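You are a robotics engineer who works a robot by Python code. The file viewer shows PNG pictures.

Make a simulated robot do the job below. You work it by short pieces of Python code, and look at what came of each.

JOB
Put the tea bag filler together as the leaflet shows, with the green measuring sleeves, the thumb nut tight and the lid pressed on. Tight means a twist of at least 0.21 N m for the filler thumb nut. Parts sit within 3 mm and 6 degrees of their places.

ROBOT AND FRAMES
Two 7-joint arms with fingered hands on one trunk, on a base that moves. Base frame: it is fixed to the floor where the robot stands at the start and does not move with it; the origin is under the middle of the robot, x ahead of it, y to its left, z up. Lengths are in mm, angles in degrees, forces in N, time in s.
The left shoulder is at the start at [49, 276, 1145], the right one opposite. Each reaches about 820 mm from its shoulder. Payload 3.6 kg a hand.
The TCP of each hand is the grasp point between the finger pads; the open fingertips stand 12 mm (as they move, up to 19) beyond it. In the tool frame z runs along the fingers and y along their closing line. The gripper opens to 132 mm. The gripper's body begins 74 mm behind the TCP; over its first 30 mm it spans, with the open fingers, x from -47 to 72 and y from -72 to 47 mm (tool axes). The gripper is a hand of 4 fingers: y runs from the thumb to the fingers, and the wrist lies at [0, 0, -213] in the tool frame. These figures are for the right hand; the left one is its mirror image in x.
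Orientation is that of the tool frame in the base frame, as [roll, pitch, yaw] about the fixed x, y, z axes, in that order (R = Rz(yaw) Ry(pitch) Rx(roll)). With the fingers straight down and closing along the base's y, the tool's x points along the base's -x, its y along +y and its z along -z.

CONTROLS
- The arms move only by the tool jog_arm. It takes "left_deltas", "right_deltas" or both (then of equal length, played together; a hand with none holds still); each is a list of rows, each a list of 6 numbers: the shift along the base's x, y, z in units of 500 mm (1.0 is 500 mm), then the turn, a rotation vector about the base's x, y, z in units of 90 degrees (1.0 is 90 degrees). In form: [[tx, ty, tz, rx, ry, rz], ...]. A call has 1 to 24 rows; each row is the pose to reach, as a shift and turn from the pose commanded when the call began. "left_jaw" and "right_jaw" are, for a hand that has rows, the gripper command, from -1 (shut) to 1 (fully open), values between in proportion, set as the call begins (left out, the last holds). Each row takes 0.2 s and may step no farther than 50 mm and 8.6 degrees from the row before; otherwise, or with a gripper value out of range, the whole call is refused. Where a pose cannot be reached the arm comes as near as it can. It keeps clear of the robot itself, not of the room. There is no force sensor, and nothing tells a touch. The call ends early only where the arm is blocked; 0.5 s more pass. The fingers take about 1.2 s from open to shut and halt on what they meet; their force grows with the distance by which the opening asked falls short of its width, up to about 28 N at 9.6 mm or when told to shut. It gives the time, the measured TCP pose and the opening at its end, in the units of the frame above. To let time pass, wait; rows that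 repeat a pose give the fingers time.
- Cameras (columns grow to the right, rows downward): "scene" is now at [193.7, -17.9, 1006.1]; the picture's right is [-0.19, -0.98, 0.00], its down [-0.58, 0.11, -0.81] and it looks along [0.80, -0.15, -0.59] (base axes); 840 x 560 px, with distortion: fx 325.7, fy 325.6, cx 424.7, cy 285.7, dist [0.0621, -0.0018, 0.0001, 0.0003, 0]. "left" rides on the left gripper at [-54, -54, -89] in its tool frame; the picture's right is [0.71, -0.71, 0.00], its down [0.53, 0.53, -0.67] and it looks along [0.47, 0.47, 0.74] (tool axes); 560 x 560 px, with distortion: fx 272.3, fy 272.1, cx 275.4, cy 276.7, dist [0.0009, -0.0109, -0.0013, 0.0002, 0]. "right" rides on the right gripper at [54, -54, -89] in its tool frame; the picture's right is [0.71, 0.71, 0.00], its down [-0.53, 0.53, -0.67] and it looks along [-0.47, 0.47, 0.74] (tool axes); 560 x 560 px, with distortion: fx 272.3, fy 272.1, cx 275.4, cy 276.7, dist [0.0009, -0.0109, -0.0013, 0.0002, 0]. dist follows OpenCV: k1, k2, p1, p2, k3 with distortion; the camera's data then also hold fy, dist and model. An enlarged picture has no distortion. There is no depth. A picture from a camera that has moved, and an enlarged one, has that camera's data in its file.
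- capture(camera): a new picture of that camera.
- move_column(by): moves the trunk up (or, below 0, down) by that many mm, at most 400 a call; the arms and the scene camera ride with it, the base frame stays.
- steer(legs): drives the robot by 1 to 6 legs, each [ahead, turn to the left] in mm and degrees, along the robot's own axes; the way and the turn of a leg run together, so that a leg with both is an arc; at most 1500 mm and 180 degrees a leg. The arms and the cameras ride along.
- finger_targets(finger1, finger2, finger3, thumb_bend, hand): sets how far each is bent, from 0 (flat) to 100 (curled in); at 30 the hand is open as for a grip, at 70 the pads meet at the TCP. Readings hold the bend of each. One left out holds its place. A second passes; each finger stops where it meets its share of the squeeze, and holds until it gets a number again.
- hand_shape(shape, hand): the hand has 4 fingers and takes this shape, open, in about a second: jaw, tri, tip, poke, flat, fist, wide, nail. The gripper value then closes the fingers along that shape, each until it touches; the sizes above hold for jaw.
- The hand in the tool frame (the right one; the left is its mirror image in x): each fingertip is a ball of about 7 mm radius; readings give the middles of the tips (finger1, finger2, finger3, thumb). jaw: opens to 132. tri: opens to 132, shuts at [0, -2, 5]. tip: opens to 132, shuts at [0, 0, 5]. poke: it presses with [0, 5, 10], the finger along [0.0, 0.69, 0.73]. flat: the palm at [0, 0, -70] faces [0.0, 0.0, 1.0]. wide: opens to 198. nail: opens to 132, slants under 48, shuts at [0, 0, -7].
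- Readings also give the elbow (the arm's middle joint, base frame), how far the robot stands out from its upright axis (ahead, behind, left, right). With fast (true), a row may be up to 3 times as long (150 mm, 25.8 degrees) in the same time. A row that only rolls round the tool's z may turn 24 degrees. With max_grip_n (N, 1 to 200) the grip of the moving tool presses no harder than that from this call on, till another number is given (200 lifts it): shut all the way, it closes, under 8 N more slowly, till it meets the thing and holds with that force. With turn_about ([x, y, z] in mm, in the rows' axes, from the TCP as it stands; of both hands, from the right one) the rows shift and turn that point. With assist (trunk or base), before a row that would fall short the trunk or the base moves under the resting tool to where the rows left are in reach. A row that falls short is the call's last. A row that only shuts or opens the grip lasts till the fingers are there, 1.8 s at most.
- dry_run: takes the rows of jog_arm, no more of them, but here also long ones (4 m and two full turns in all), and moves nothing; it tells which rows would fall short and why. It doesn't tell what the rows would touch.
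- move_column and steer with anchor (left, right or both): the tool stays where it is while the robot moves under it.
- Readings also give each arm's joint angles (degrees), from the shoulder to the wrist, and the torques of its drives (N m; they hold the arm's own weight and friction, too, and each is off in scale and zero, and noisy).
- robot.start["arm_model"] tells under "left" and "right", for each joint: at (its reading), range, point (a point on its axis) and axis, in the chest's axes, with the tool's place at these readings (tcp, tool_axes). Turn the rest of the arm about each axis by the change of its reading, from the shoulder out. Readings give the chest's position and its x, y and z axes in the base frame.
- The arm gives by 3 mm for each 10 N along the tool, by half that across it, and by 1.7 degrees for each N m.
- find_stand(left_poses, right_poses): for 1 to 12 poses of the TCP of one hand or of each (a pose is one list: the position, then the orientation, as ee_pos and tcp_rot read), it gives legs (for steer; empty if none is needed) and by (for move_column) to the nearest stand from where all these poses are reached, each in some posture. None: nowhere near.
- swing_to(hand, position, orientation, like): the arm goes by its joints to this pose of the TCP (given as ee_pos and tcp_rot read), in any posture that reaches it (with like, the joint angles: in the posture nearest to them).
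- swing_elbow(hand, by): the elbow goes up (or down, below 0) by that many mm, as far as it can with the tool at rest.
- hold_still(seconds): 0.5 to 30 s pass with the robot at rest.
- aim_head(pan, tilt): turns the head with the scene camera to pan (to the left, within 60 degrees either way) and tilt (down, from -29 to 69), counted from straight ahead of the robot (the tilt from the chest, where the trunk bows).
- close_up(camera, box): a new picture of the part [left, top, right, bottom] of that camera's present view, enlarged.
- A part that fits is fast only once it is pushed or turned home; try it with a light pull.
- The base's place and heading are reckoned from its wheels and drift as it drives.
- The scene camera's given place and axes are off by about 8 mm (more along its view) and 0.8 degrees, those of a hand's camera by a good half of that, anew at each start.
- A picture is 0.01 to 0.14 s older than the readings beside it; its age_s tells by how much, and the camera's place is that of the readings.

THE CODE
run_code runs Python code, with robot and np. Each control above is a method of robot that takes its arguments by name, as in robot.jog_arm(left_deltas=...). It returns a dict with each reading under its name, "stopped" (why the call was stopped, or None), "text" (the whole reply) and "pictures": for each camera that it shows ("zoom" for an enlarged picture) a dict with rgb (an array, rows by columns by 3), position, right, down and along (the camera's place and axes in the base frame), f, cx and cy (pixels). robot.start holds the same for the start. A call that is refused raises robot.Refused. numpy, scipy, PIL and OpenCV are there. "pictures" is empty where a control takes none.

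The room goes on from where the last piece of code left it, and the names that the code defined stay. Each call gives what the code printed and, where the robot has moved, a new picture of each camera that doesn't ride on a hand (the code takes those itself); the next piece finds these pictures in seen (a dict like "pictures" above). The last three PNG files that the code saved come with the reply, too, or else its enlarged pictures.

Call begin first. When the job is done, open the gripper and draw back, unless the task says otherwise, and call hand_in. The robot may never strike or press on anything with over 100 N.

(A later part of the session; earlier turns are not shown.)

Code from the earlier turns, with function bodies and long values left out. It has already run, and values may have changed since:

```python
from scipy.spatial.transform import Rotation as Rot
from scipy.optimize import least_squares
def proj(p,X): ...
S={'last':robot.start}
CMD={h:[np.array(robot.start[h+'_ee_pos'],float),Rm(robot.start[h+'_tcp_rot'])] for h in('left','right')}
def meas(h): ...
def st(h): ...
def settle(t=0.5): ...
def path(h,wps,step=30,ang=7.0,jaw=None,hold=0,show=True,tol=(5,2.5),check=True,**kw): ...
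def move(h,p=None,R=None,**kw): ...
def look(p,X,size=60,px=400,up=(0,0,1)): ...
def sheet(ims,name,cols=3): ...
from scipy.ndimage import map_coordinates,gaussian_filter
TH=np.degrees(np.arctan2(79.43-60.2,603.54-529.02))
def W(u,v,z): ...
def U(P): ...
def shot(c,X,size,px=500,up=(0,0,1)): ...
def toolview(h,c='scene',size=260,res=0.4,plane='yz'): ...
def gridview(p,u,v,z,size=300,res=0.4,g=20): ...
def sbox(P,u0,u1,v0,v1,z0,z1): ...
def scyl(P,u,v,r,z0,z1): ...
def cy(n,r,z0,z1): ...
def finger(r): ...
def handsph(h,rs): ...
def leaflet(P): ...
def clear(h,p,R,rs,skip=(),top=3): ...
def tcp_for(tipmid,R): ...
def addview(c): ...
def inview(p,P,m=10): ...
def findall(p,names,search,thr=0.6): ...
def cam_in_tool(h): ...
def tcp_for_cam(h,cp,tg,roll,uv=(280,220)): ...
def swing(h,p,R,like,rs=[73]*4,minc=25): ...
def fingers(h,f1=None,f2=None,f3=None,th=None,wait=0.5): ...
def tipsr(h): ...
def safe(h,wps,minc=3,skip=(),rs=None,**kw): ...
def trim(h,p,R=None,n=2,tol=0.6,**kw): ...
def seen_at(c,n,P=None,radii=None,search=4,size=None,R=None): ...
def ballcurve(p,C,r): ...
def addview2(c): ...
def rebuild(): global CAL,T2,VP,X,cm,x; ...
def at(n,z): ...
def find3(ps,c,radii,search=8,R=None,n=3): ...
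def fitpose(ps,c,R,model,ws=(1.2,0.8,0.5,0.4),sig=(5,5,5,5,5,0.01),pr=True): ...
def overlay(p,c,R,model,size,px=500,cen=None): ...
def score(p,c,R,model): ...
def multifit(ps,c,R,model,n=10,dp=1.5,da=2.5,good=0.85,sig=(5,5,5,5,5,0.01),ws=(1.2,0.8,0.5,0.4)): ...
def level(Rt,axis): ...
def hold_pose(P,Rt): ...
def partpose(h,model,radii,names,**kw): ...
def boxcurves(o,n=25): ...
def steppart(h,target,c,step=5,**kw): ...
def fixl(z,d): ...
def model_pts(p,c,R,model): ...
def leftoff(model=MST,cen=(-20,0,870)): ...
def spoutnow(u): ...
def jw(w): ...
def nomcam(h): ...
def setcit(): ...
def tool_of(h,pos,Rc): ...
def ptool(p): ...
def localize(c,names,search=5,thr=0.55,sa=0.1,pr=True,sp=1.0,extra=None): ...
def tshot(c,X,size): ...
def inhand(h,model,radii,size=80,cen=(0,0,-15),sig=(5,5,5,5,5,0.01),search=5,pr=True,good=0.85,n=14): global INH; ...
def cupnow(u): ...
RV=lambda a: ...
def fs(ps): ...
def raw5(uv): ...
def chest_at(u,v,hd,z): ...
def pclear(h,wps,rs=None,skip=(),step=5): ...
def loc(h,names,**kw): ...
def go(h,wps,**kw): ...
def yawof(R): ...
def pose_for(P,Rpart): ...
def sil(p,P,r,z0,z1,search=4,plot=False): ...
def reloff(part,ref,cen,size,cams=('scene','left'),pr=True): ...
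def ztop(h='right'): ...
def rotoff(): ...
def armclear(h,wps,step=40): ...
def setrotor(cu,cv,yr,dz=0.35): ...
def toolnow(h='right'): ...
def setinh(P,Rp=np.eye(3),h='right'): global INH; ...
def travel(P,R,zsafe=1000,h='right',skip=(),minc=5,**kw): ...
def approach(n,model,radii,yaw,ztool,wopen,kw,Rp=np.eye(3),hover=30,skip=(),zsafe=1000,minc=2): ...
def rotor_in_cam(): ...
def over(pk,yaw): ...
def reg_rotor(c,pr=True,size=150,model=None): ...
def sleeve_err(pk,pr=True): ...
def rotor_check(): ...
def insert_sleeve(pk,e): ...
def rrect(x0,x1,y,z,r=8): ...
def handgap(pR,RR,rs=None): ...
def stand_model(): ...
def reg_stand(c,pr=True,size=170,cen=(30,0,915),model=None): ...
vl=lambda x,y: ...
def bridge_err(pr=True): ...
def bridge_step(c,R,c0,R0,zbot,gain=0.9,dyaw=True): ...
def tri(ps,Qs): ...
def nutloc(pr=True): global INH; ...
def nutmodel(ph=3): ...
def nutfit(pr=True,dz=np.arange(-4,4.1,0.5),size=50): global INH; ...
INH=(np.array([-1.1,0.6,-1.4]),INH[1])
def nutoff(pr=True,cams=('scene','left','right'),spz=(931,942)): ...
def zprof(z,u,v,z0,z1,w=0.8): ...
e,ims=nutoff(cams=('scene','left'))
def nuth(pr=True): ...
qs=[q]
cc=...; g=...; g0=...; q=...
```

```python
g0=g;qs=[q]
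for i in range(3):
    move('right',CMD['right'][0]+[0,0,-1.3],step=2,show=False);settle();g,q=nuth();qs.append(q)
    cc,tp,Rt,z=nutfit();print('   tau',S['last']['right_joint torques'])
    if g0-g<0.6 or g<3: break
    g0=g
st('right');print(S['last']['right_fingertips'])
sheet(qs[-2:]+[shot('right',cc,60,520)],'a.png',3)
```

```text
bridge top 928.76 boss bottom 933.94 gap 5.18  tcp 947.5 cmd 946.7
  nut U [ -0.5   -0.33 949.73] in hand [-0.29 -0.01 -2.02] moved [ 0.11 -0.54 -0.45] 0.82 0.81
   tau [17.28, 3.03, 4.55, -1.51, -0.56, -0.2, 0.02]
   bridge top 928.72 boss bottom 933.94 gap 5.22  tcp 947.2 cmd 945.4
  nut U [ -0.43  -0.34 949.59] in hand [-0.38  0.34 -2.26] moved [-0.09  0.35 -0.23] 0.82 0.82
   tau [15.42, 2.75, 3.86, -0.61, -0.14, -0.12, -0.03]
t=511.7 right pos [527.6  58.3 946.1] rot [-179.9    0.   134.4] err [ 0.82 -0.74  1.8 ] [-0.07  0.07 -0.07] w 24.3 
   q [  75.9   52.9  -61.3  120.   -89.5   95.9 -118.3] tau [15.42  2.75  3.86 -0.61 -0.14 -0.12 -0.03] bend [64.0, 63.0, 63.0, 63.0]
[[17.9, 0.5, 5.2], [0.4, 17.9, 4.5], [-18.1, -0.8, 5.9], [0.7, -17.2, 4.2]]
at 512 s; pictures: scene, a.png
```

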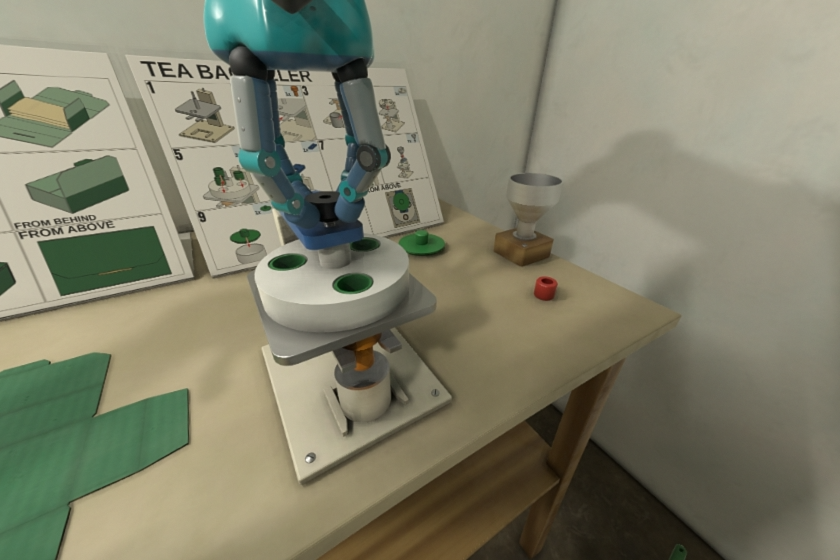

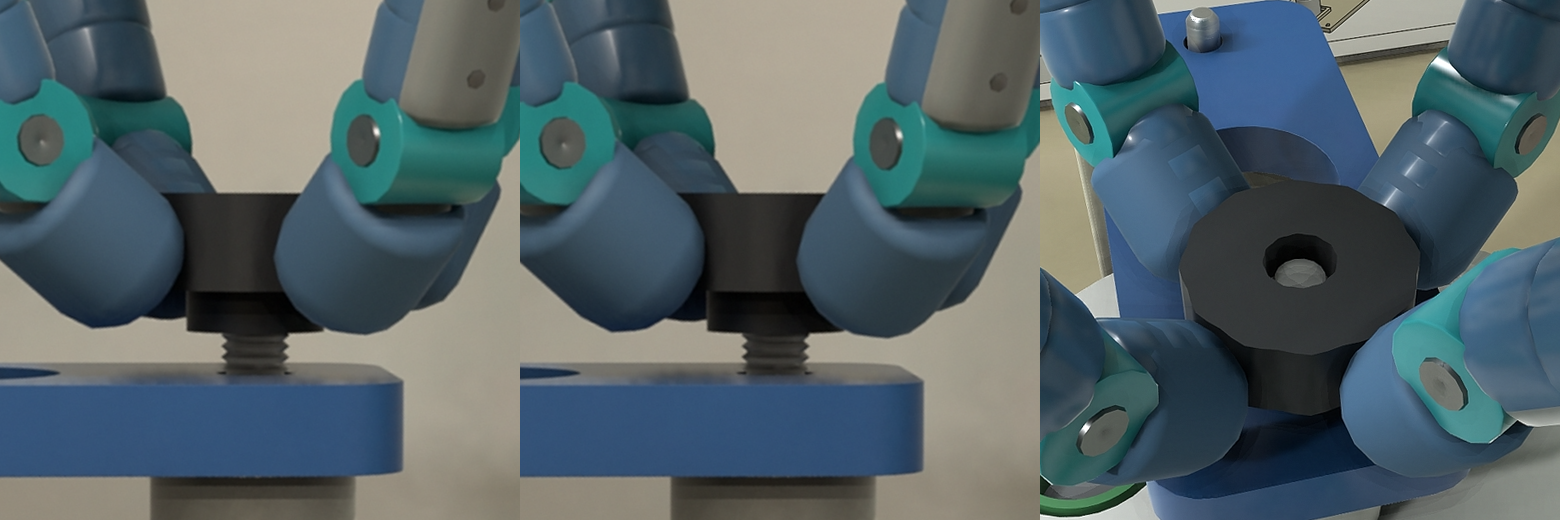

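```python
def nutphase(z,cc,R):
    th=np.radians(np.arange(0,360,1.));rr=np.arange(12.6,15,0.03)
    L=np.stack([rr[None]*np.cos(th)[:,None],rr[None]*np.sin(th)[:,None],0*th[:,None]*rr[None]],-1).reshape(-1,3)
    u=proj(z,cc+L@R.T);bl=np.log(gaussian_filter(z['rgb'].astype(np.float32),(0.8,0.8,0))+15)
    I=np.stack([map_coordinates(bl[...,k],[u[:,1],u[:,0]],order=1,mode='nearest') for k in range(3)],-1).reshape(len(th),len(rr),3)
    g=np.linalg.norm(np.gradient(gaussian_filter(I,(0.7,1.5,0)),axis=1),axis=-1);r=rr[g.argmax(1)];w=np.tanh(g.max(1)/np.median(g.max(1)))
    A=np.c_[1+0*th,np.cos(th),np.sin(th),np.cos(2*th),np.sin(2*th),np.cos(12*th),np.sin(12*th)]
    s=least_squares(lambda x:w*(A@x-r),np.r_[13.75,np.zeros(6)],loss='cauchy',f_scale=0.08).x
    return (np.degrees(np.arctan2(s[6],s[5]))/12)%30,np.hypot(s[5],s[6])
def nutstat(tag=''):
    g,q=nuth(False);cc,tp,Rt,z=nutfit(False);Rn=Rt@np.diag([1,-1,-1.])
    ph,am=nutphase(z,cc,Rn);r=S['last'];p,R=meas('right');e=Rot.from_matrix(R@CMD['right'][1].T).as_rotvec(degrees=True)
    print(f"{tag} a={AA:.0f} gap {g:.2f} phase in hand {ph:.1f} ({am:.2f}) inh",INH[0],'z',round(U(p)[2],1),'cmd',round(U(CMD['right'][0])[2],1),'err',(p-CMD['right'][0])[:2],'yawerr',round(e[2],2),'q7',r['right_joint angles'][6],'tau7',r['right_joint torques'][6],'w',r['right_width'])
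    return g,q,look(z,cc,60,520),ph
AA=300.
AX=CMD['right'][0]+CMD['right'][1]@np.array([-0.35,0.35,0]);print(U(AX))
def turn(da,dz=0,off=(-0.35,0.35),ang=6,**kw):
    global AA
    z0=CMD['right'][0][2];n=max(1,int(np.ceil(abs(da)/ang)));wps=[]
    for k in range(1,n+1):
        R=RV(TH+AA+da*k/n);p=AX-R@np.r_[off,0];p[2]=z0+dz*k/n;wps.append((p,R))
    AA+=da
    return path('right',wps,ang=8.5,show=False,**kw)
g,q,r_,ph=nutstat()
for i in range(3):
    turn(-30,-0.1);settle();g,q,r_,ph=nutstat()
sheet([q,r_],'a.png',2)
```

```text
[ -0.48   0.35 945.4 ]
 a=300 gap 5.26 phase in hand 21.7 (0.21) inh [-0.33  0.3  -2.32] z 947.2 cmd 945.4 err [ 0.82 -0.74] yawerr -0.07 q7 -118.3 tau7 -0.03 w 24.3
 a=270 gap 5.02 phase in hand 23.1 (0.21) inh [-0.36  0.34 -2.64] z 947.2 cmd 945.3 err [ 0.16 -1.09] yawerr 0.03 q7 -88.3 tau7 0.06 w 24.7
 a=240 gap 4.94 phase in hand 23.4 (0.21) inh [-0.39  0.42 -2.56] z 947.1 cmd 945.2 err [ 0.27 -1.07] yawerr 0.13 q7 -58.3 tau7 0.06 w 24.8
 a=210 gap 4.94 phase in hand 23.8 (0.22) inh [-0.12  0.47 -2.57] z 947.1 cmd 945.1 err [ 0.22 -1.03] yawerr -0.17 q7 -28.0 tau7 0.03 w 24.2
at 518 s; pictures: scene, a.png
```

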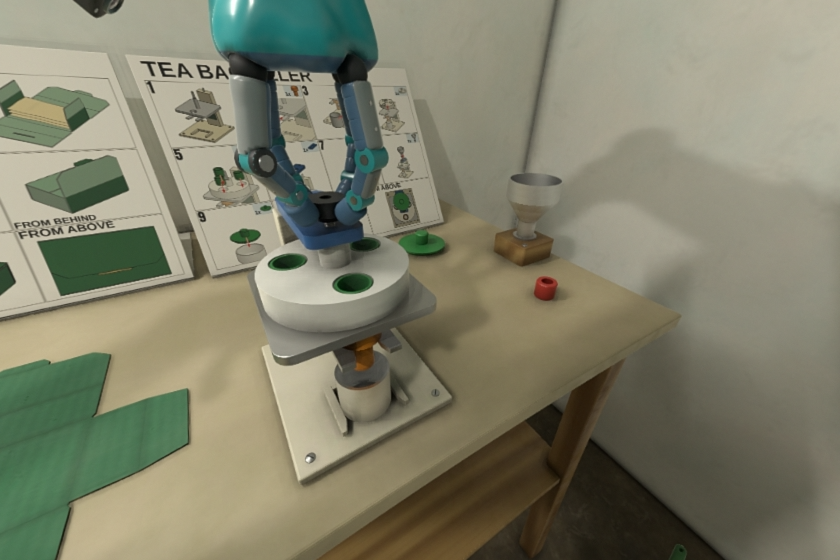

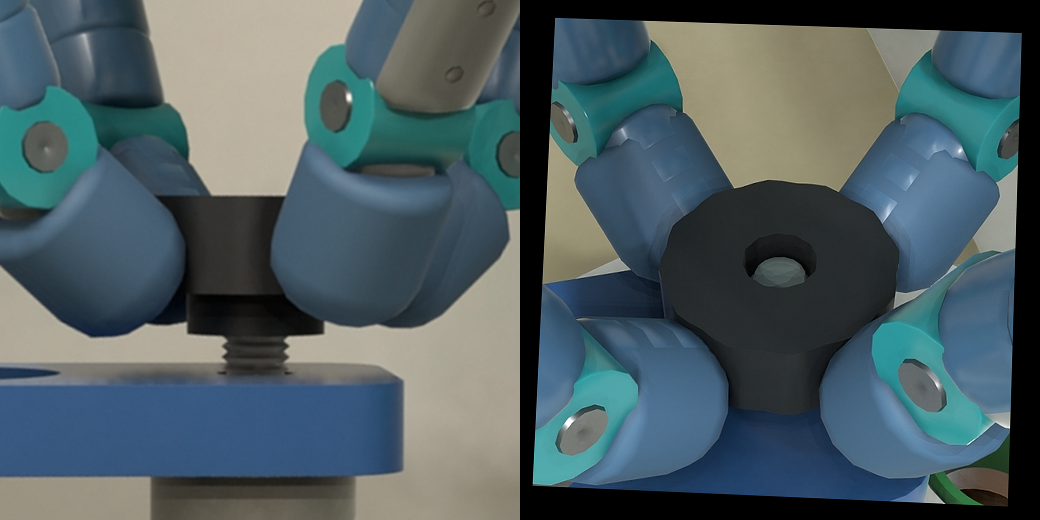

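```python
for i in range(2):
    turn(-90,-0.31);settle();g,q,r_,ph=nutstat()
sheet([q,r_],'a.png',2);st('right')
```

```text
a=120 gap 4.62 phase in hand 24.0 (0.22) inh [-0.05  0.4  -2.44] z 946.0 cmd 944.8 err [-0.37  0.37] yawerr -0.27 q7 62.0 tau7 0.04 w 24.3
 a=30 gap 4.26 phase in hand 24.4 (0.21) inh [-0.2   0.26 -2.64] z 946.1 cmd 944.5 err [ 0.13 -0.64] yawerr -0.27 q7 151.8 tau7 0.02 w 24.2
t=525.7 right pos [527.4  57.9 945. ] rot [-179.8   -0.3 -135.8] err [ 0.13 -0.64  1.62] [-0.35  0.07 -0.27] w 24.2 
   q [ 77.5  53.6 -63.4 120.  -88.8  94.5 151.8] tau [15.5   2.49  4.06 -0.66 -0.11 -0.27  0.02] bend [64.0, 64.0, 64.0, 63.0]
at 526 s; pictures: scene, a.png
```

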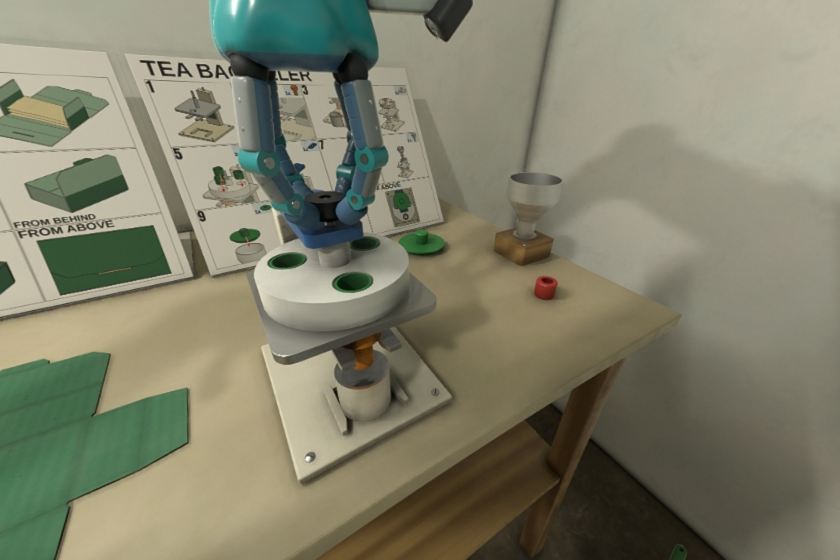

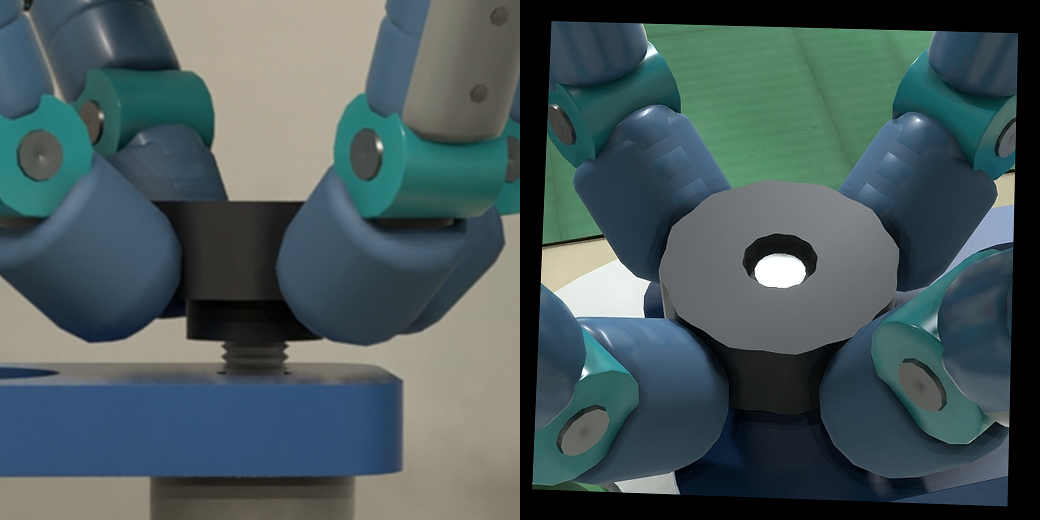

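```python
def regrip(da,dz,force=12,unload=0):
    global INH
    if unload: move('right',CMD['right'][0]+[0,0,unload],show=False)
    move('right',jaw=jw(44),hold=4,show=False,max_grip_n=force)
    assert S['last']['right_width']>40,S['last']['right_width']
    move('right',CMD['right'][0]+[0,0,dz-unload],show=False)
    n=int(np.ceil(abs(da)/150))
    for k in range(n): turn(da/n,off=(0,0),ang=8)
    settle()
regrip(309,4.3,unload=1.2)
INH=(np.array([0,0,0.8]),INH[1]);g,q,r_,ph=nutstat('open');g,q,r_,ph=nutstat('open')
sheet([q,r_],'a.png',2)
```

```text
open a=339 gap 4.10 phase in hand 15.0 (0.22) inh [ 0.07 -1.04  0.32] z 948.5 cmd 948.8 err [0.33 0.46] yawerr 0.13 q7 -157.3 tau7 0.02 w 43.5
open a=339 gap 4.10 phase in hand 15.0 (0.22) inh [ 0.07 -1.05  0.29] z 948.5 cmd 948.8 err [0.33 0.46] yawerr 0.13 q7 -157.3 tau7 0.02 w 43.5
at 539 s; pictures: scene, a.png
```

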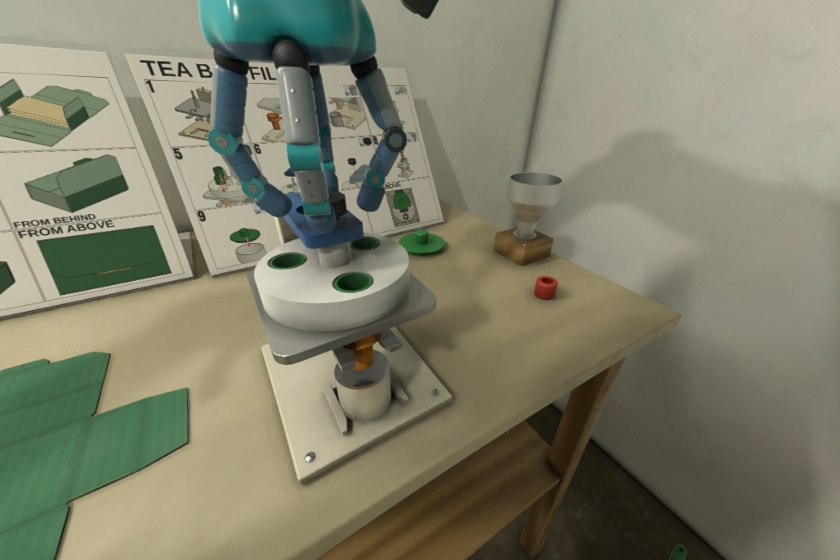

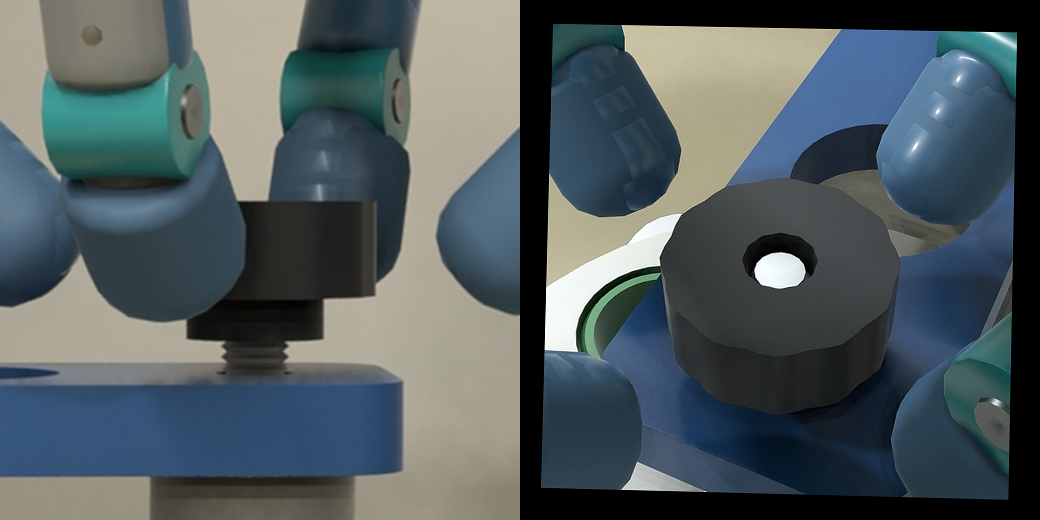

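```python
AX=AX+[0.2,-0.5,0]
def stroke(tot=300,parts=3,force=12):
    global INH
    turn(0.01,0,off=(0,0));settle()
    move('right',jaw=-1,max_grip_n=force,hold=5,show=False);settle()
    g,q,r_,ph=nutstat('shut');off=tuple(np.clip(INH[0][:2],-0.8,0.8));ph0=ph
    for i in range(parts):
        turn(-tot/parts,-1.25*tot/parts/360,off=off);settle();g,q,r_,ph=nutstat()
        if abs((ph-ph0+15)%30-15)>5 or abs(S['last']['right_joint torques'][6])>0.18: print('resistance');break
    return g,q,r_,ph
g,q,r_,ph=stroke()
sheet([q,r_],'a.png',2)
```

```text
shut a=339 gap 4.18 phase in hand 15.1 (0.22) inh [0.08 0.13 0.32] z 948.5 cmd 948.8 err [-0.97 -0.04] yawerr 0.12 q7 -157.3 tau7 0.03 w 24.9
 a=239 gap 3.90 phase in hand 20.6 (0.21) inh [-0.2   0.49  0.72] z 947.6 cmd 948.4 err [ 0.07 -0.19] yawerr 0.32 q7 -57.7 tau7 0.05 w 24.2
resistance
at 547 s; pictures: scene, a.png
```

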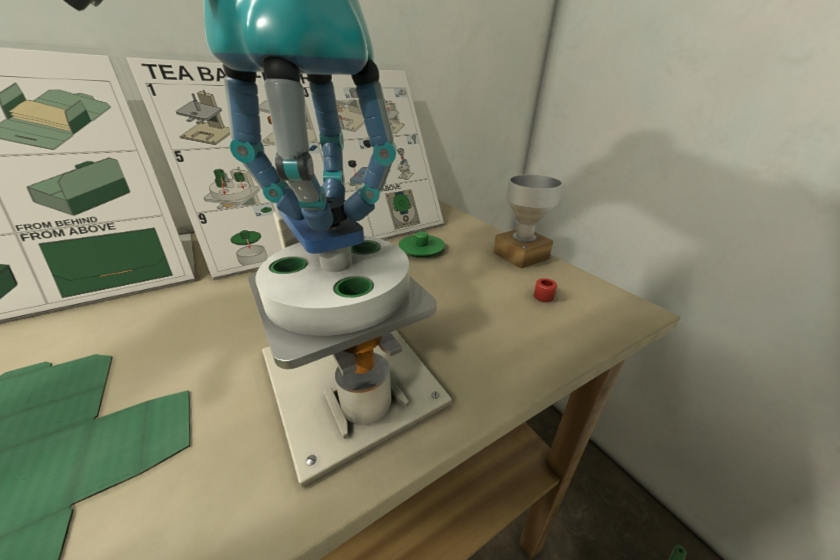

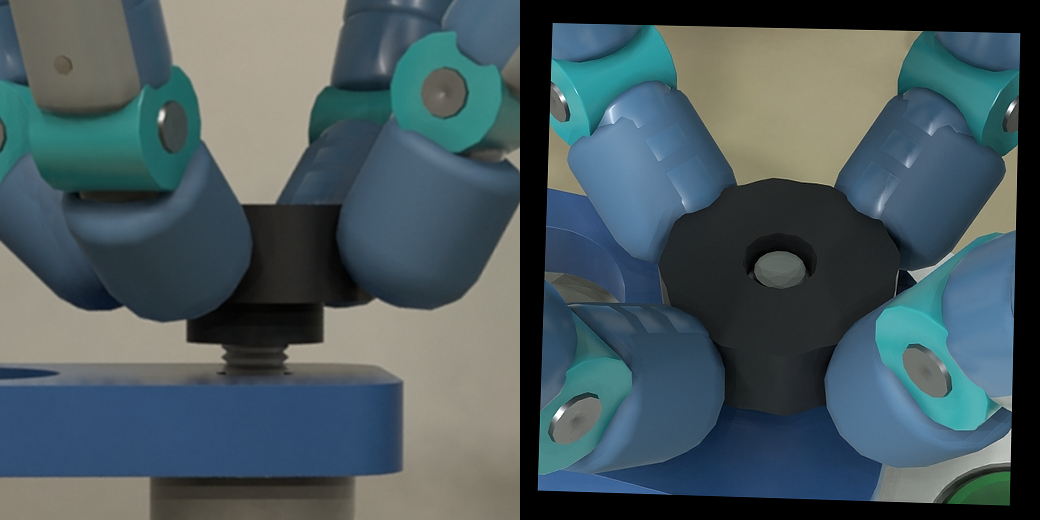

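```python
def stroke(tot=300,parts=3,force=12,close=True):
    global INH
    if close:
        turn(0.01,0,off=(0,0));settle()
        move('right',jaw=-1,max_grip_n=force,hold=5,show=False);settle()
    g,q,r_,ph=nutstat('shut');off=tuple(np.clip(INH[0][:2],-0.8,0.8));ph0=ph
    for i in range(parts):
        turn(-tot/parts,-1.25*tot/parts/360,off=off);settle();g,q,r_,ph=nutstat()
        if abs((ph-ph0+15)%30-15)>9 or abs(S['last']['right_joint torques'][6])>0.18 or g<0.7: print('stop');break
        ph0=ph
    return g,q,r_,ph
g,q,r_,ph=stroke(200,2,close=False)
regrip(300,0.3);INH=(np.array([0,0,0.8]),INH[1]);nutstat('open')
g,q,r_,ph=stroke()
sheet([q,r_],'a.png',2)
```

```text
shut a=239 gap 3.94 phase in hand 20.6 (0.21) inh [-0.18  0.47  0.71] z 947.6 cmd 948.4 err [ 0.07 -0.19] yawerr 0.32 q7 -57.7 tau7 0.05 w 24.2
 a=139 gap 3.62 phase in hand 22.1 (0.21) inh [-0.89  0.84  1.13] z 947.8 cmd 948.1 err [-0.74 -1.18] yawerr -0.08 q7 42.5 tau7 0.04 w 24.6
 a=39 gap 2.74 phase in hand 23.1 (0.21) inh [-0.34  0.38  0.71] z 947.7 cmd 947.7 err [-1.04 -0.81] yawerr 0.22 q7 142.3 tau7 0.02 w 24.6
open a=339 gap 2.86 phase in hand 22.9 (0.23) inh [-0.38 -0.08  1.21] z 949.2 cmd 948.0 err [-1.17 -0.44] yawerr 0.32 q7 -157.7 tau7 0.02 w 44.4
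shut a=339 gap 2.78 phase in hand 24.3 (0.22) inh [-0.44  0.37  1.3 ] z 949.0 cmd 948.0 err [-0.97 -0.64] yawerr 0.11 q7 -157.6 tau7 0.02 w 23.5
 a=239 gap 2.42 phase in hand 25.6 (0.23) inh [-0.5   0.55  1.31] z 948.6 cmd 947.7 err [-0.54 -0.66] yawerr -0.09 q7 -57.4 tau7 0.07 w 23.6
 a=139 gap -0.30 phase in hand 26.1 (0.25) inh [-0.52  0.32  1.41] z 947.1 cmd 947.3 err [0.37 0.22] yawerr 0.21 q7 42.2 tau7 0.06 w 23.2
stop
at 579 s; pictures: scene, a.png
```

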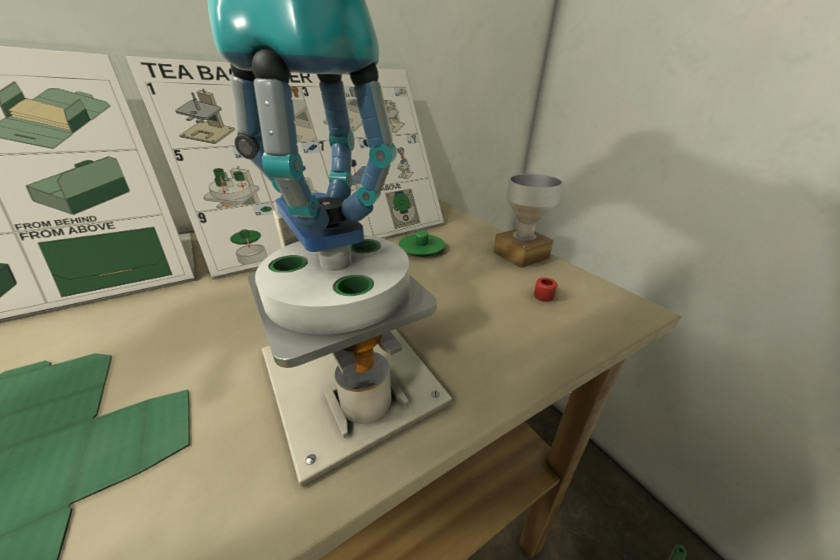

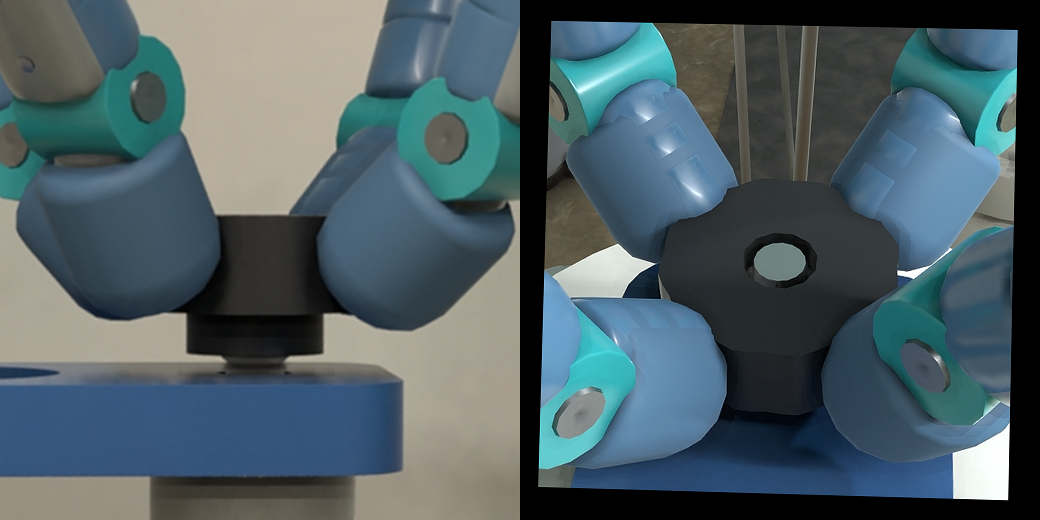

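```python
def nuth(pr=True):
    "nut top - 16.2 over the bridge top, from the left camera"
    q=shot('left',W(0,0,942),60,520);z=q['src']
    zs,I=zprof(z,12,20,923,929.5);g=np.gradient(gaussian_filter(I[:,0],4));zbr=zs[g.argmax()];T=[]
    for u in(-8,-5.5,5.5,8):
        zs,I=zprof(z,u,8,940,952,0.3);L=I.mean(1);dark=(L<95)&(I[:,2]-I[:,0]<6)
        if dark[:40].mean()>0.8: T.append(zs[np.argmin(dark[40:])+40])
    zb=(np.max(T) if T else np.nan)-16.2
    if pr: print(f'   bridge top {zbr:.2f} gap {zb-zbr:.2f}',np.round(T,2))
    return zb-zbr,q
nuth()
g,q,r_,ph=stroke(100,1,close=False)
regrip(300,0.0);INH=(np.array([0,0,0.8]),INH[1]);nutstat('open')
g,q,r_,ph=stroke()
sheet([q,r_],'a.png',2)
```

```text
bridge top 928.84 gap 2.08 [947.12]
shut a=139 gap 2.08 phase in hand 26.2 (0.25) inh [-0.49  0.3   1.38] z 947.1 cmd 947.3 err [0.37 0.22] yawerr 0.21 q7 42.2 tau7 0.06 w 23.2
 a=39 gap 2.44 phase in hand 26.2 (0.22) inh [-0.47  0.56  1.21] z 946.8 cmd 947.0 err [-0.02 -0.57] yawerr -0.09 q7 142.5 tau7 0.05 w 23.7
open a=339 gap 1.64 phase in hand 25.9 (0.23) inh [-0.21  0.47  1.54] z 948.3 cmd 947.0 err [-0.47 -1.34] yawerr -0.09 q7 -157.6 tau7 0.12 w 43.4
shut a=339 gap 1.68 phase in hand 26.1 (0.22) inh [-0.    0.29  1.19] z 948.0 cmd 947.0 err [-0.27 -1.24] yawerr -0.2 q7 -157.5 tau7 0.0 w 24.6
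 a=239 gap 1.40 phase in hand 27.4 (0.23) inh [0.19 0.16 1.11] z 947.3 cmd 946.6 err [0.6  0.98] yawerr 0.1 q7 -57.8 tau7 0.06 w 24.8
 a=139 gap 1.16 phase in hand 28.0 (0.24) inh [0.21 0.29 1.3 ] z 947.0 cmd 946.3 err [0.6  1.01] yawerr 0.0 q7 42.6 tau7 -0.01 w 24.5
 a=39 gap 1.00 phase in hand 28.3 (0.23) inh [-0.34  0.24  1.61] z 948.2 cmd 946.0 err [-0.8  -0.17] yawerr 0.2 q7 142.1 tau7 0.01 w 24.2
at 612 s; pictures: scene, a.png
```

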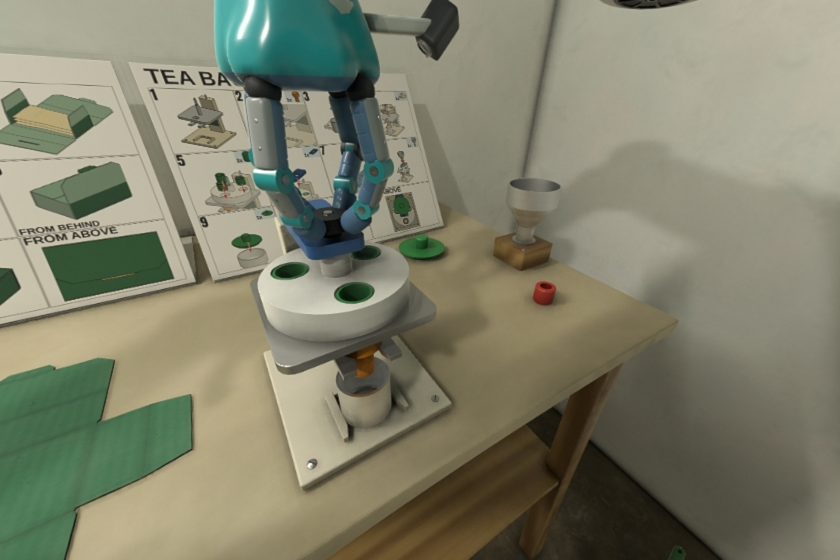

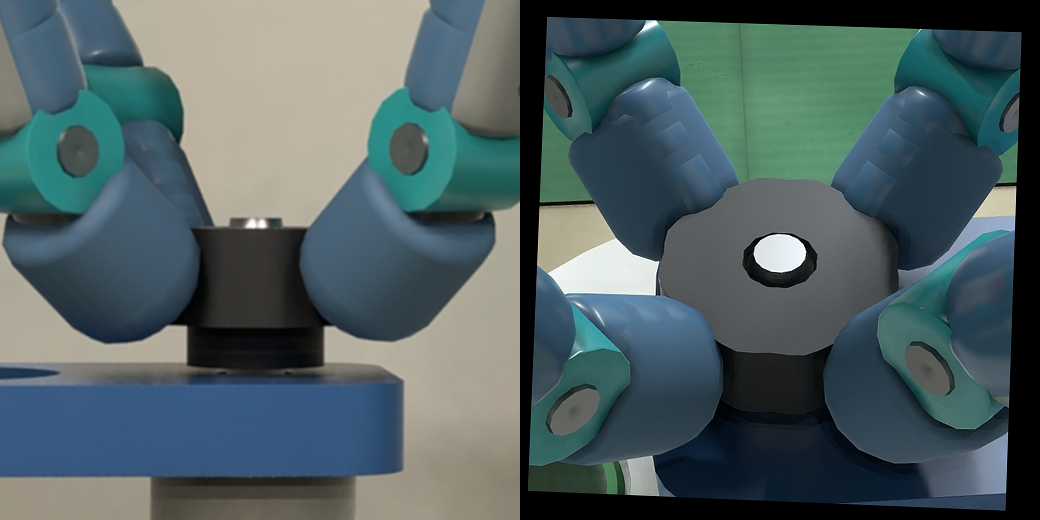

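```python
print([j['range'] for j in robot.start['arm_model']['right']['joints']] if 'joints' in robot.start['arm_model']['right'] else robot.start['arm_model']['right'].keys())
regrip(193,0.3);INH=(np.array([0,0,1.0]),INH[1]);nutstat('open')
g,q,r_,ph=stroke(190,4)
sheet([q,r_],'a.png',2)
```

```text
dict_keys(['at', 'range', 'point', 'axis', 'slides', 'tcp', 'tool_axes'])
open a=232 gap 0.76 phase in hand 15.6 (0.22) inh [0.49 0.51 1.56] z 947.7 cmd 946.3 err [-0.67  1.06] yawerr -0.1 q7 -50.5 tau7 0.07 w 44.1
shut a=232 gap 0.92 phase in hand 15.2 (0.22) inh [0.95 1.32 1.07] z 947.0 cmd 946.3 err [-1.27  0.16] yawerr -0.11 q7 -50.5 tau7 0.04 w 22.8
 a=185 gap 0.48 phase in hand 16.1 (0.20) inh [1.36 1.18 1.4 ] z 947.1 cmd 946.1 err [1.05 0.87] yawerr 0.09 q7 -2.8 tau7 0.04 w 22.2
stop
at 627 s; pictures: scene, a.png
```

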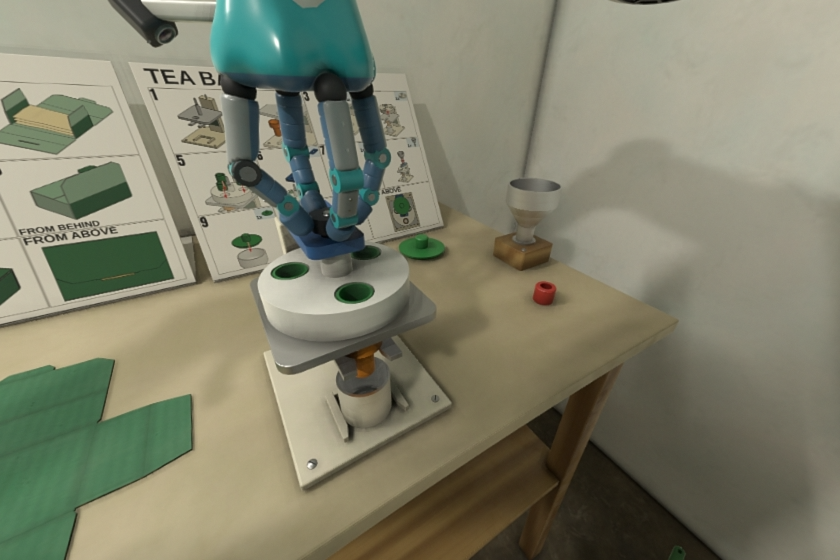

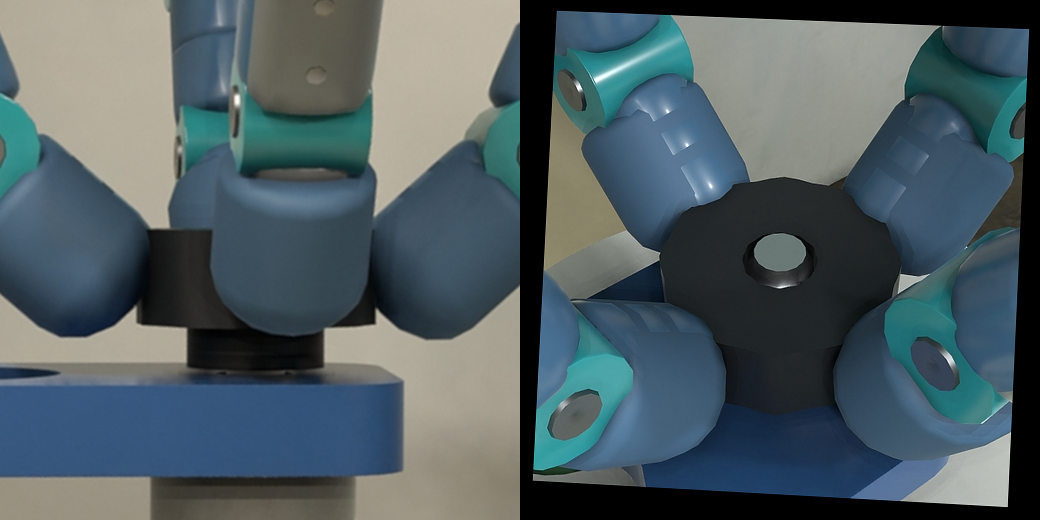

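```python
def tau7(n=4):
    T=[]
    for i in range(n): settle();T.append(S['last']['right_joint torques'][6])
    return np.array(T)
print(robot.start['arm_model']['right']['range'])
print(tau7(5));off=tuple(INH[0][:2]*0.6);ph0=ph
for i in range(6):
    turn(-25,-0.08,off=off);T=tau7(3);g,q,r_,ph=nutstat();print('     ',T)
    if abs((ph-ph0+15)%30-15)>4 or T.mean()>0.14: print('stop');break
    ph0=ph
sheet([q,r_],'a.png',2)
```

```text
[[-66.0, 170.0], [-23.0, 147.0], [-147.0, 147.0], [2.0, 144.0], [-164.0, 164.0], [-115.0, 115.0], [-172.0, 172.0]]
[0.04 0.02 0.04 0.06 0.04]
 a=160 gap 0.32 phase in hand 18.4 (0.21) inh [0.93 0.84 1.38] z 946.1 cmd 946.0 err [ 1.07 -0.13] yawerr -0.11 q7 22.2 tau7 0.03 w 23.1
      [0.03 0.1  0.03]
 a=135 gap 0.68 phase in hand 20.4 (0.22) inh [0.4  0.61 1.33] z 946.8 cmd 945.9 err [ 0.17 -2.06] yawerr -0.01 q7 47.0 tau7 0.06 w 23.3
      [0.03 0.01 0.06]
 a=110 gap 0.40 phase in hand 21.3 (0.21) inh [0.4  0.82 1.59] z 946.9 cmd 945.9 err [-0.   -2.01] yawerr -0.01 q7 71.6 tau7 0.02 w 22.9
      [0.03 0.08 0.02]
 a=85 gap 0.28 phase in hand 22.0 (0.21) inh [0.54 0.73 1.36] z 945.9 cmd 945.8 err [0.96 0.14] yawerr 0.29 q7 96.3 tau7 0.06 w 23.2
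      [0.04 0.05 0.06]
 a=60 gap 0.08 phase in hand 22.2 (0.22) inh [0.73 0.67 1.12] z 945.7 cmd 945.7 err [0.82 0.17] yawerr 0.09 q7 121.6 tau7 0.06 w 23.3
      [0.02 0.02 0.06]
 a=35 gap 1.08 phase in hand 22.4 (0.21) inh [0.92 0.67 1.06] z 946.0 cmd 945.6 err [ 0.56 -0.09] yawerr 0.09 q7 146.4 tau7 0.04 w 23.1
      [0.02 0.03 0.04]
at 648 s; pictures: scene, a.png
```

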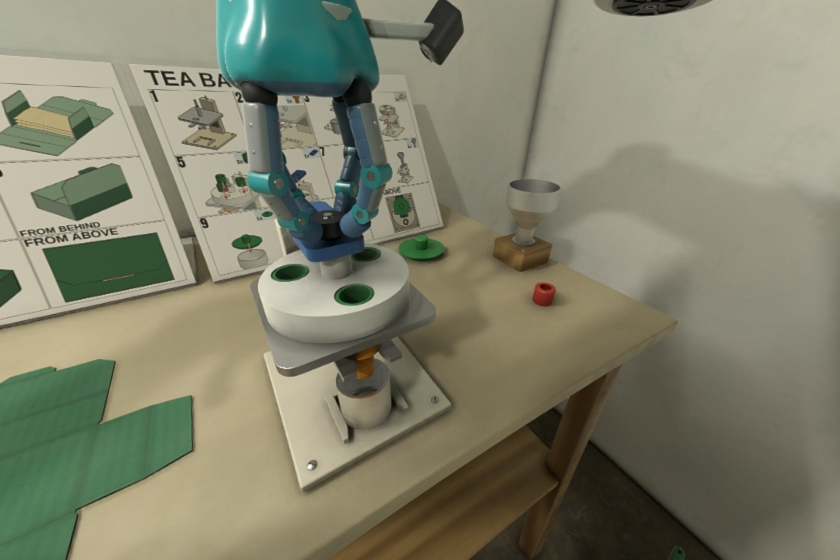

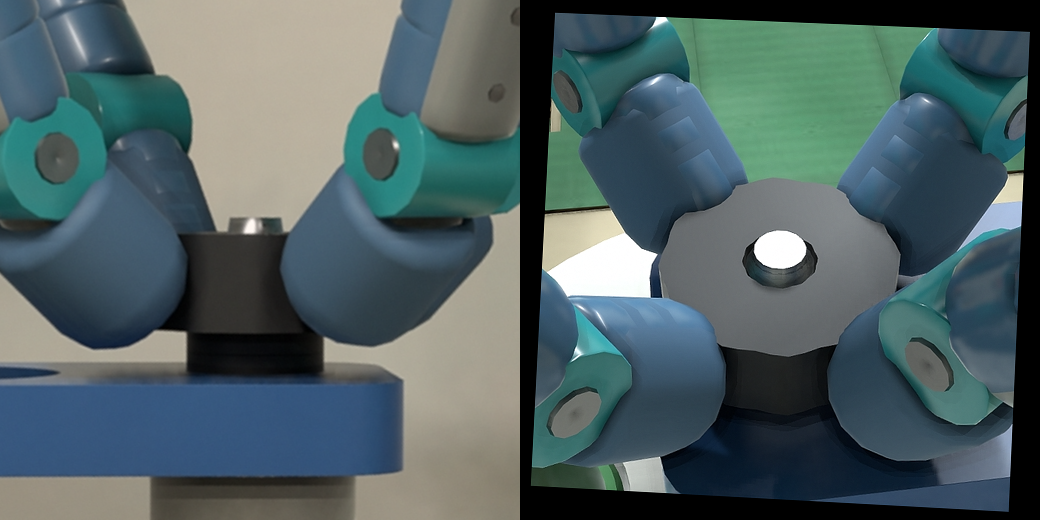

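```python
regrip(187.4,-0.3,force=28);INH=(np.array([0,0,1.0]),INH[1]);nutstat('open');T0=tau7(6);print('zero',T0,T0.mean())
move('right',jaw=-1,max_grip_n=28,hold=5,show=False);settle();g,q,r_,ph=nutstat('shut');print(tau7(3))
off=tuple(INH[0][:2]*0.7);ph0=ph;AX=CMD['right'][0]+CMD['right'][1]@np.r_[off,0]
for i in range(11):
    turn(-12,-0.04,off=off,ang=4);T=tau7(3);g,q,r_,ph=nutstat();print('     ',T)
    if abs((ph-ph0+15)%30-15)>5 or T.mean()>0.13: print('stop');break
    ph0=ph
sheet([q,r_],'a.png',2)
```

```text
open a=222 gap 0.16 phase in hand 14.7 (0.22) inh [0.45 0.37 1.59] z 947.4 cmd 945.3 err [-0.57 -0.84] yawerr -0.31 q7 -40.2 tau7 0.1 w 43.8
zero [0.03 0.06 0.03 0.04 0.01 0.05] 0.036666666666666674
shut a=222 gap nan phase in hand 14.6 (0.23) inh [1.58 1.58 0.42] z 945.2 cmd 945.3 err [-1.77 -0.54] yawerr -0.21 q7 -40.0 tau7 0.01 w 24.8
[0.08 0.02 0.04]
 a=210 gap 0.56 phase in hand 14.9 (0.21) inh [1.47 1.31 0.31] z 945.1 cmd 945.3 err [-1.54 -0.56] yawerr 0.29 q7 -28.8 tau7 0.07 w 24.7
      [0.05 0.08 0.07]
 a=198 gap 0.04 phase in hand 14.9 (0.20) inh [1.38 1.22 0.43] z 945.2 cmd 945.2 err [-1.48  0.21] yawerr 0.39 q7 -16.9 tau7 0.04 w 24.9
      [0.03 0.03 0.04]
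 a=186 gap -0.08 phase in hand 14.7 (0.20) inh [1.22 1.3  0.35] z 945.0 cmd 945.2 err [-1.38  0.3 ] yawerr -0.01 q7 -4.5 tau7 0.07 w 24.8
      [0.09 0.07 0.07]
 a=174 gap nan phase in hand 14.9 (0.20) inh [0.97 1.57 0.73] z 945.0 cmd 945.2 err [-0.45 -0.78] yawerr 0.19 q7 7.4 tau7 0.05 w 25.3
      [0.06 0.05 0.05]
 a=162 gap -0.28 phase in hand 15.2 (0.20) inh [1.03 1.31 0.69] z 945.0 cmd 945.1 err [-0.37 -0.92] yawerr 0.09 q7 19.7 tau7 0.0 w 25.2
      [0.03 0.04 0.  ]
 a=150 gap -0.12 phase in hand 14.7 (0.20) inh [0.94 1.5  0.67] z 945.5 cmd 945.1 err [-1.24 -0.21] yawerr -0.11 q7 31.6 tau7 0.05 w 25.0
      [0.07 0.05 0.05]
 a=138 gap 6.56 phase in hand 21.8 (0.24) inh [-1.01  0.97  1.41] z 945.5 cmd 945.0 err [-0.24 -2.44] yawerr -0.11 q7 43.5 tau7 0.09 w 25.1
      [0.04 0.04 0.09]
stop
at 683 s; pictures: scene, a.png
```

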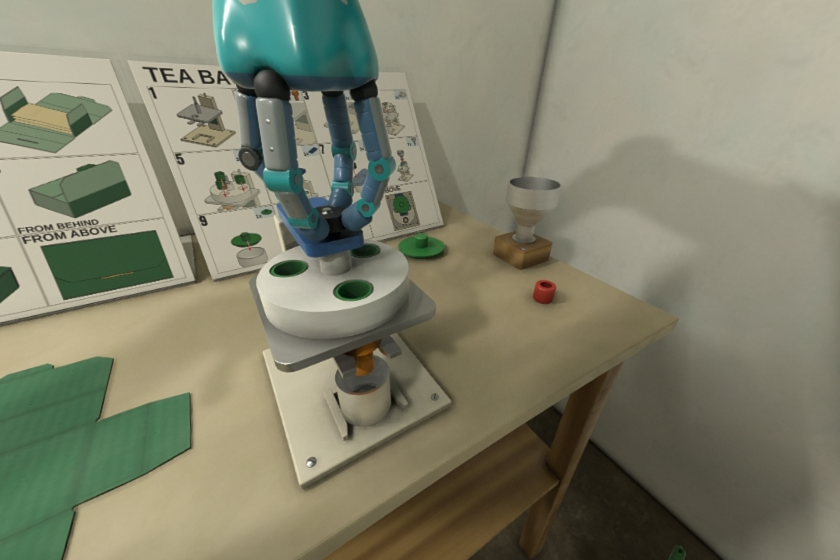

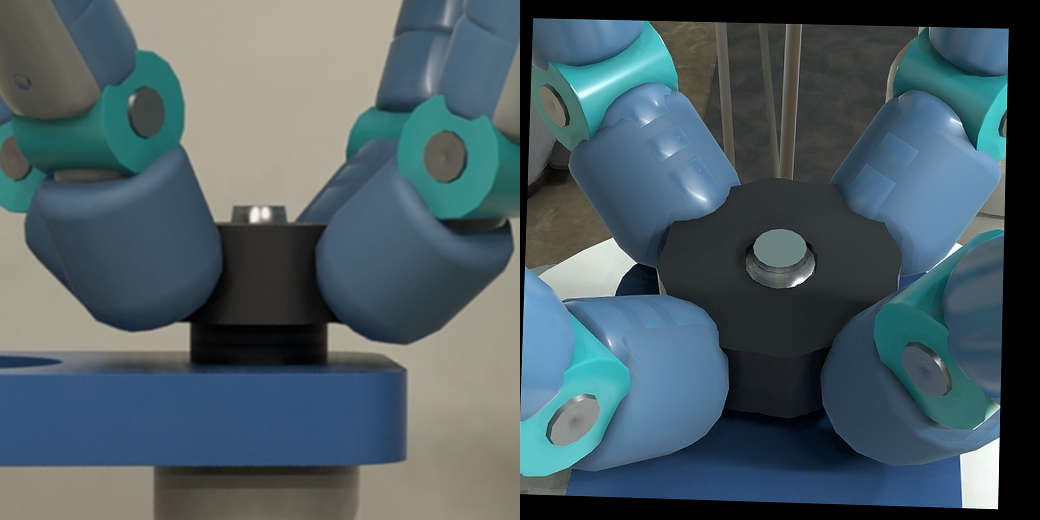

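```python
print(S['last']['right_fingertips'],S['last']['right_bend'])
ph0=ph
for i in range(3):
    r=turn(-8,0,off=off,ang=4);t0=r['right_joint torques'];T=tau7(3);g,q,r_,ph=nutstat();print('     at end',t0,'then',T,'lag',round((ph-ph0+10)%30-10,1),S['last']['right_fingertips'])
    ph0=ph
    if max(t0[6],T.mean())>0.35: break
sheet([q,r_],'a.png',2)
```

```text
[[17.3, -0.4, 4.1], [0.0, 17.0, 4.2], [-17.1, -0.3, 5.0], [0.3, -16.9, 3.7]] [65.0, 64.0, 64.0, 63.0]
 a=130 gap 6.04 phase in hand 22.1 (0.23) inh [-0.76  0.99  1.31] z 945.4 cmd 945.0 err [-0.65 -2.39] yawerr 0.19 q7 51.2 tau7 0.07 w 25.5
     at end [18.32, 2.34, 5.41, -1.28, -0.65, -0.54, 0.05] then [0.1  0.09 0.07] lag 0.3 [[17.3, -0.4, 4.1], [0.0, 17.0, 4.2], [-17.6, -0.1, 4.3], [0.3, -16.9, 3.7]]
 a=122 gap 5.44 phase in hand 22.2 (0.22) inh [-0.62  0.9   1.1 ] z 945.5 cmd 945.0 err [-0.76 -2.41] yawerr -0.01 q7 59.3 tau7 0.09 w 25.9
     at end [19.08, 3.23, 5.98, -1.57, -0.95, -0.4, 0.08] then [0.08 0.06 0.09] lag 0.1 [[17.3, -0.4, 4.1], [0.0, 17.0, 4.2], [-17.6, -0.1, 4.3], [0.3, -16.9, 3.7]]
 a=114 gap 5.88 phase in hand 22.3 (0.22) inh [-0.43  0.8   0.89] z 945.4 cmd 945.0 err [-0.98 -2.3 ] yawerr -0.11 q7 67.4 tau7 0.08 w 26.0
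     at end [19.29, 3.2, 6.2, -1.34, -0.96, -0.44, 0.08] then [0.08 0.05 0.08] lag 0.1 [[17.3, -0.4, 4.1], [0.0, 17.0, 4.2], [-17.6, -0.1, 4.3], [0.3, -16.9, 3.7]]
at 690 s; pictures: scene, a.png
```

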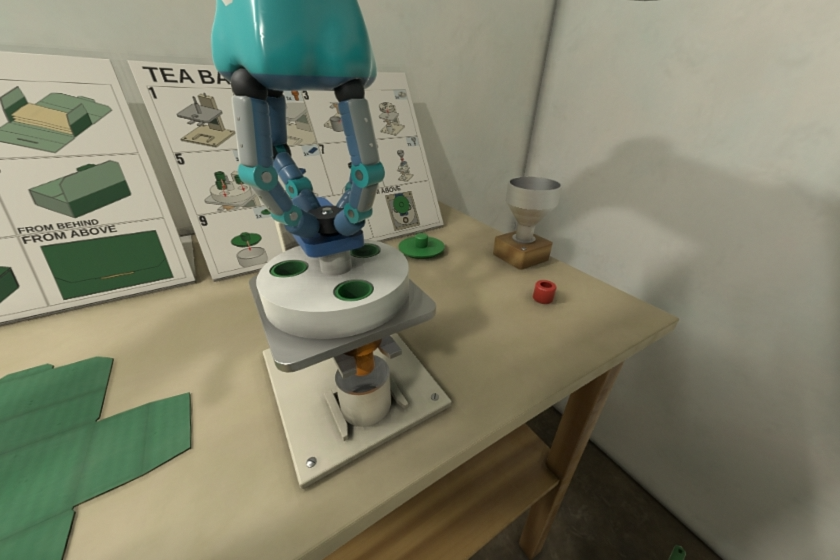

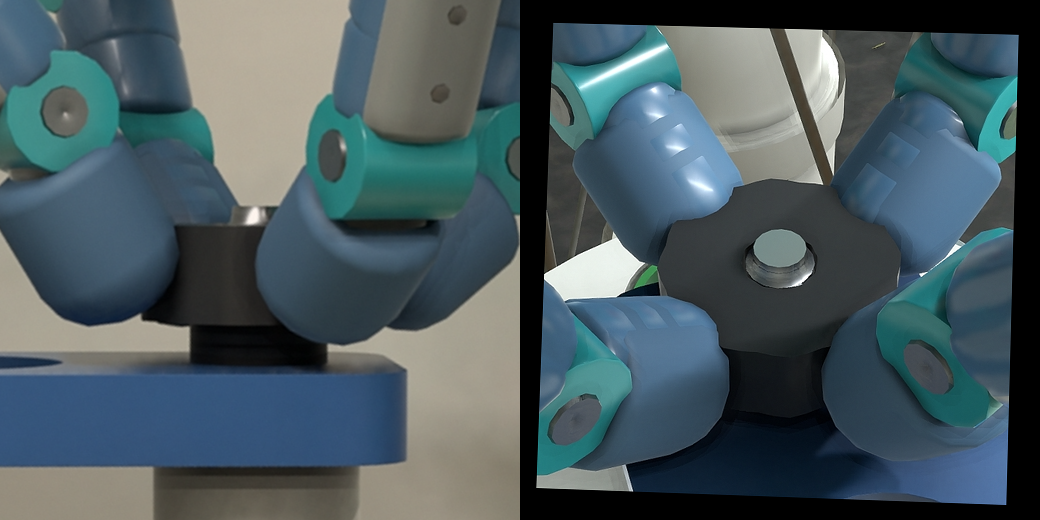

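```python
AX=AX+[-0.3,-1.2,0];ph0=ph
for i in range(10):
    r=turn(-8,-0.06,off=off,ang=4);t0=r['right_joint torques'];T=tau7(2);g,q,r_,ph=nutstat();lag=(ph-ph0+10)%30-10;print('     at end',t0,'then',T,'lag',round(lag,1))
    ph0=ph
    if min(t0[6],T.mean())>0.16 or lag>3: break
sheet([q,r_],'a.png',2)
```

```text
a=106 gap 1.36 phase in hand 23.0 (0.23) inh [-0.3   0.55  0.66] z 945.4 cmd 945.0 err [-1.   -1.16] yawerr 0.29 q7 75.0 tau7 0.09 w 26.3
     at end [18.7, 3.73, 5.59, -1.16, -0.65, -0.08, 0.08] then [0.08 0.09] lag 0.8
 a=98 gap 6.08 phase in hand 23.3 (0.23) inh [-0.21  0.52  0.48] z 945.4 cmd 944.9 err [-1.1  -1.09] yawerr 0.29 q7 82.9 tau7 0.08 w 26.2
     at end [18.7, 3.75, 6.1, -1.81, -0.98, 0.18, 0.11] then [0.07 0.08] lag 0.2
 a=90 gap nan phase in hand 23.6 (0.23) inh [0.02 0.44 0.15] z 945.2 cmd 944.9 err [-1.3  -0.89] yawerr 0.39 q7 91.0 tau7 0.11 w 26.2
     at end [18.5, 3.97, 5.2, -1.94, -1.1, 0.14, 0.12] then [0.13 0.11] lag 0.4
 a=82 gap 2.80 phase in hand 23.9 (0.22) inh [-0.16  0.67  0.69] z 945.4 cmd 944.8 err [-1.48 -0.77] yawerr 0.29 q7 99.0 tau7 0.14 w 26.2
     at end [19.69, 3.72, 5.52, -1.88, -1.13, 0.15, 0.14] then [0.09 0.14] lag 0.3
 a=74 gap 2.44 phase in hand 24.4 (0.23) inh [0.01 0.56 0.53] z 945.4 cmd 944.7 err [-1.64 -0.62] yawerr 0.29 q7 107.1 tau7 0.17 w 26.2
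     at end [19.54, 3.93, 5.86, -1.71, -1.02, 0.24, 0.2] then [0.17 0.17] lag 0.5
at 699 s; pictures: scene, a.png
```

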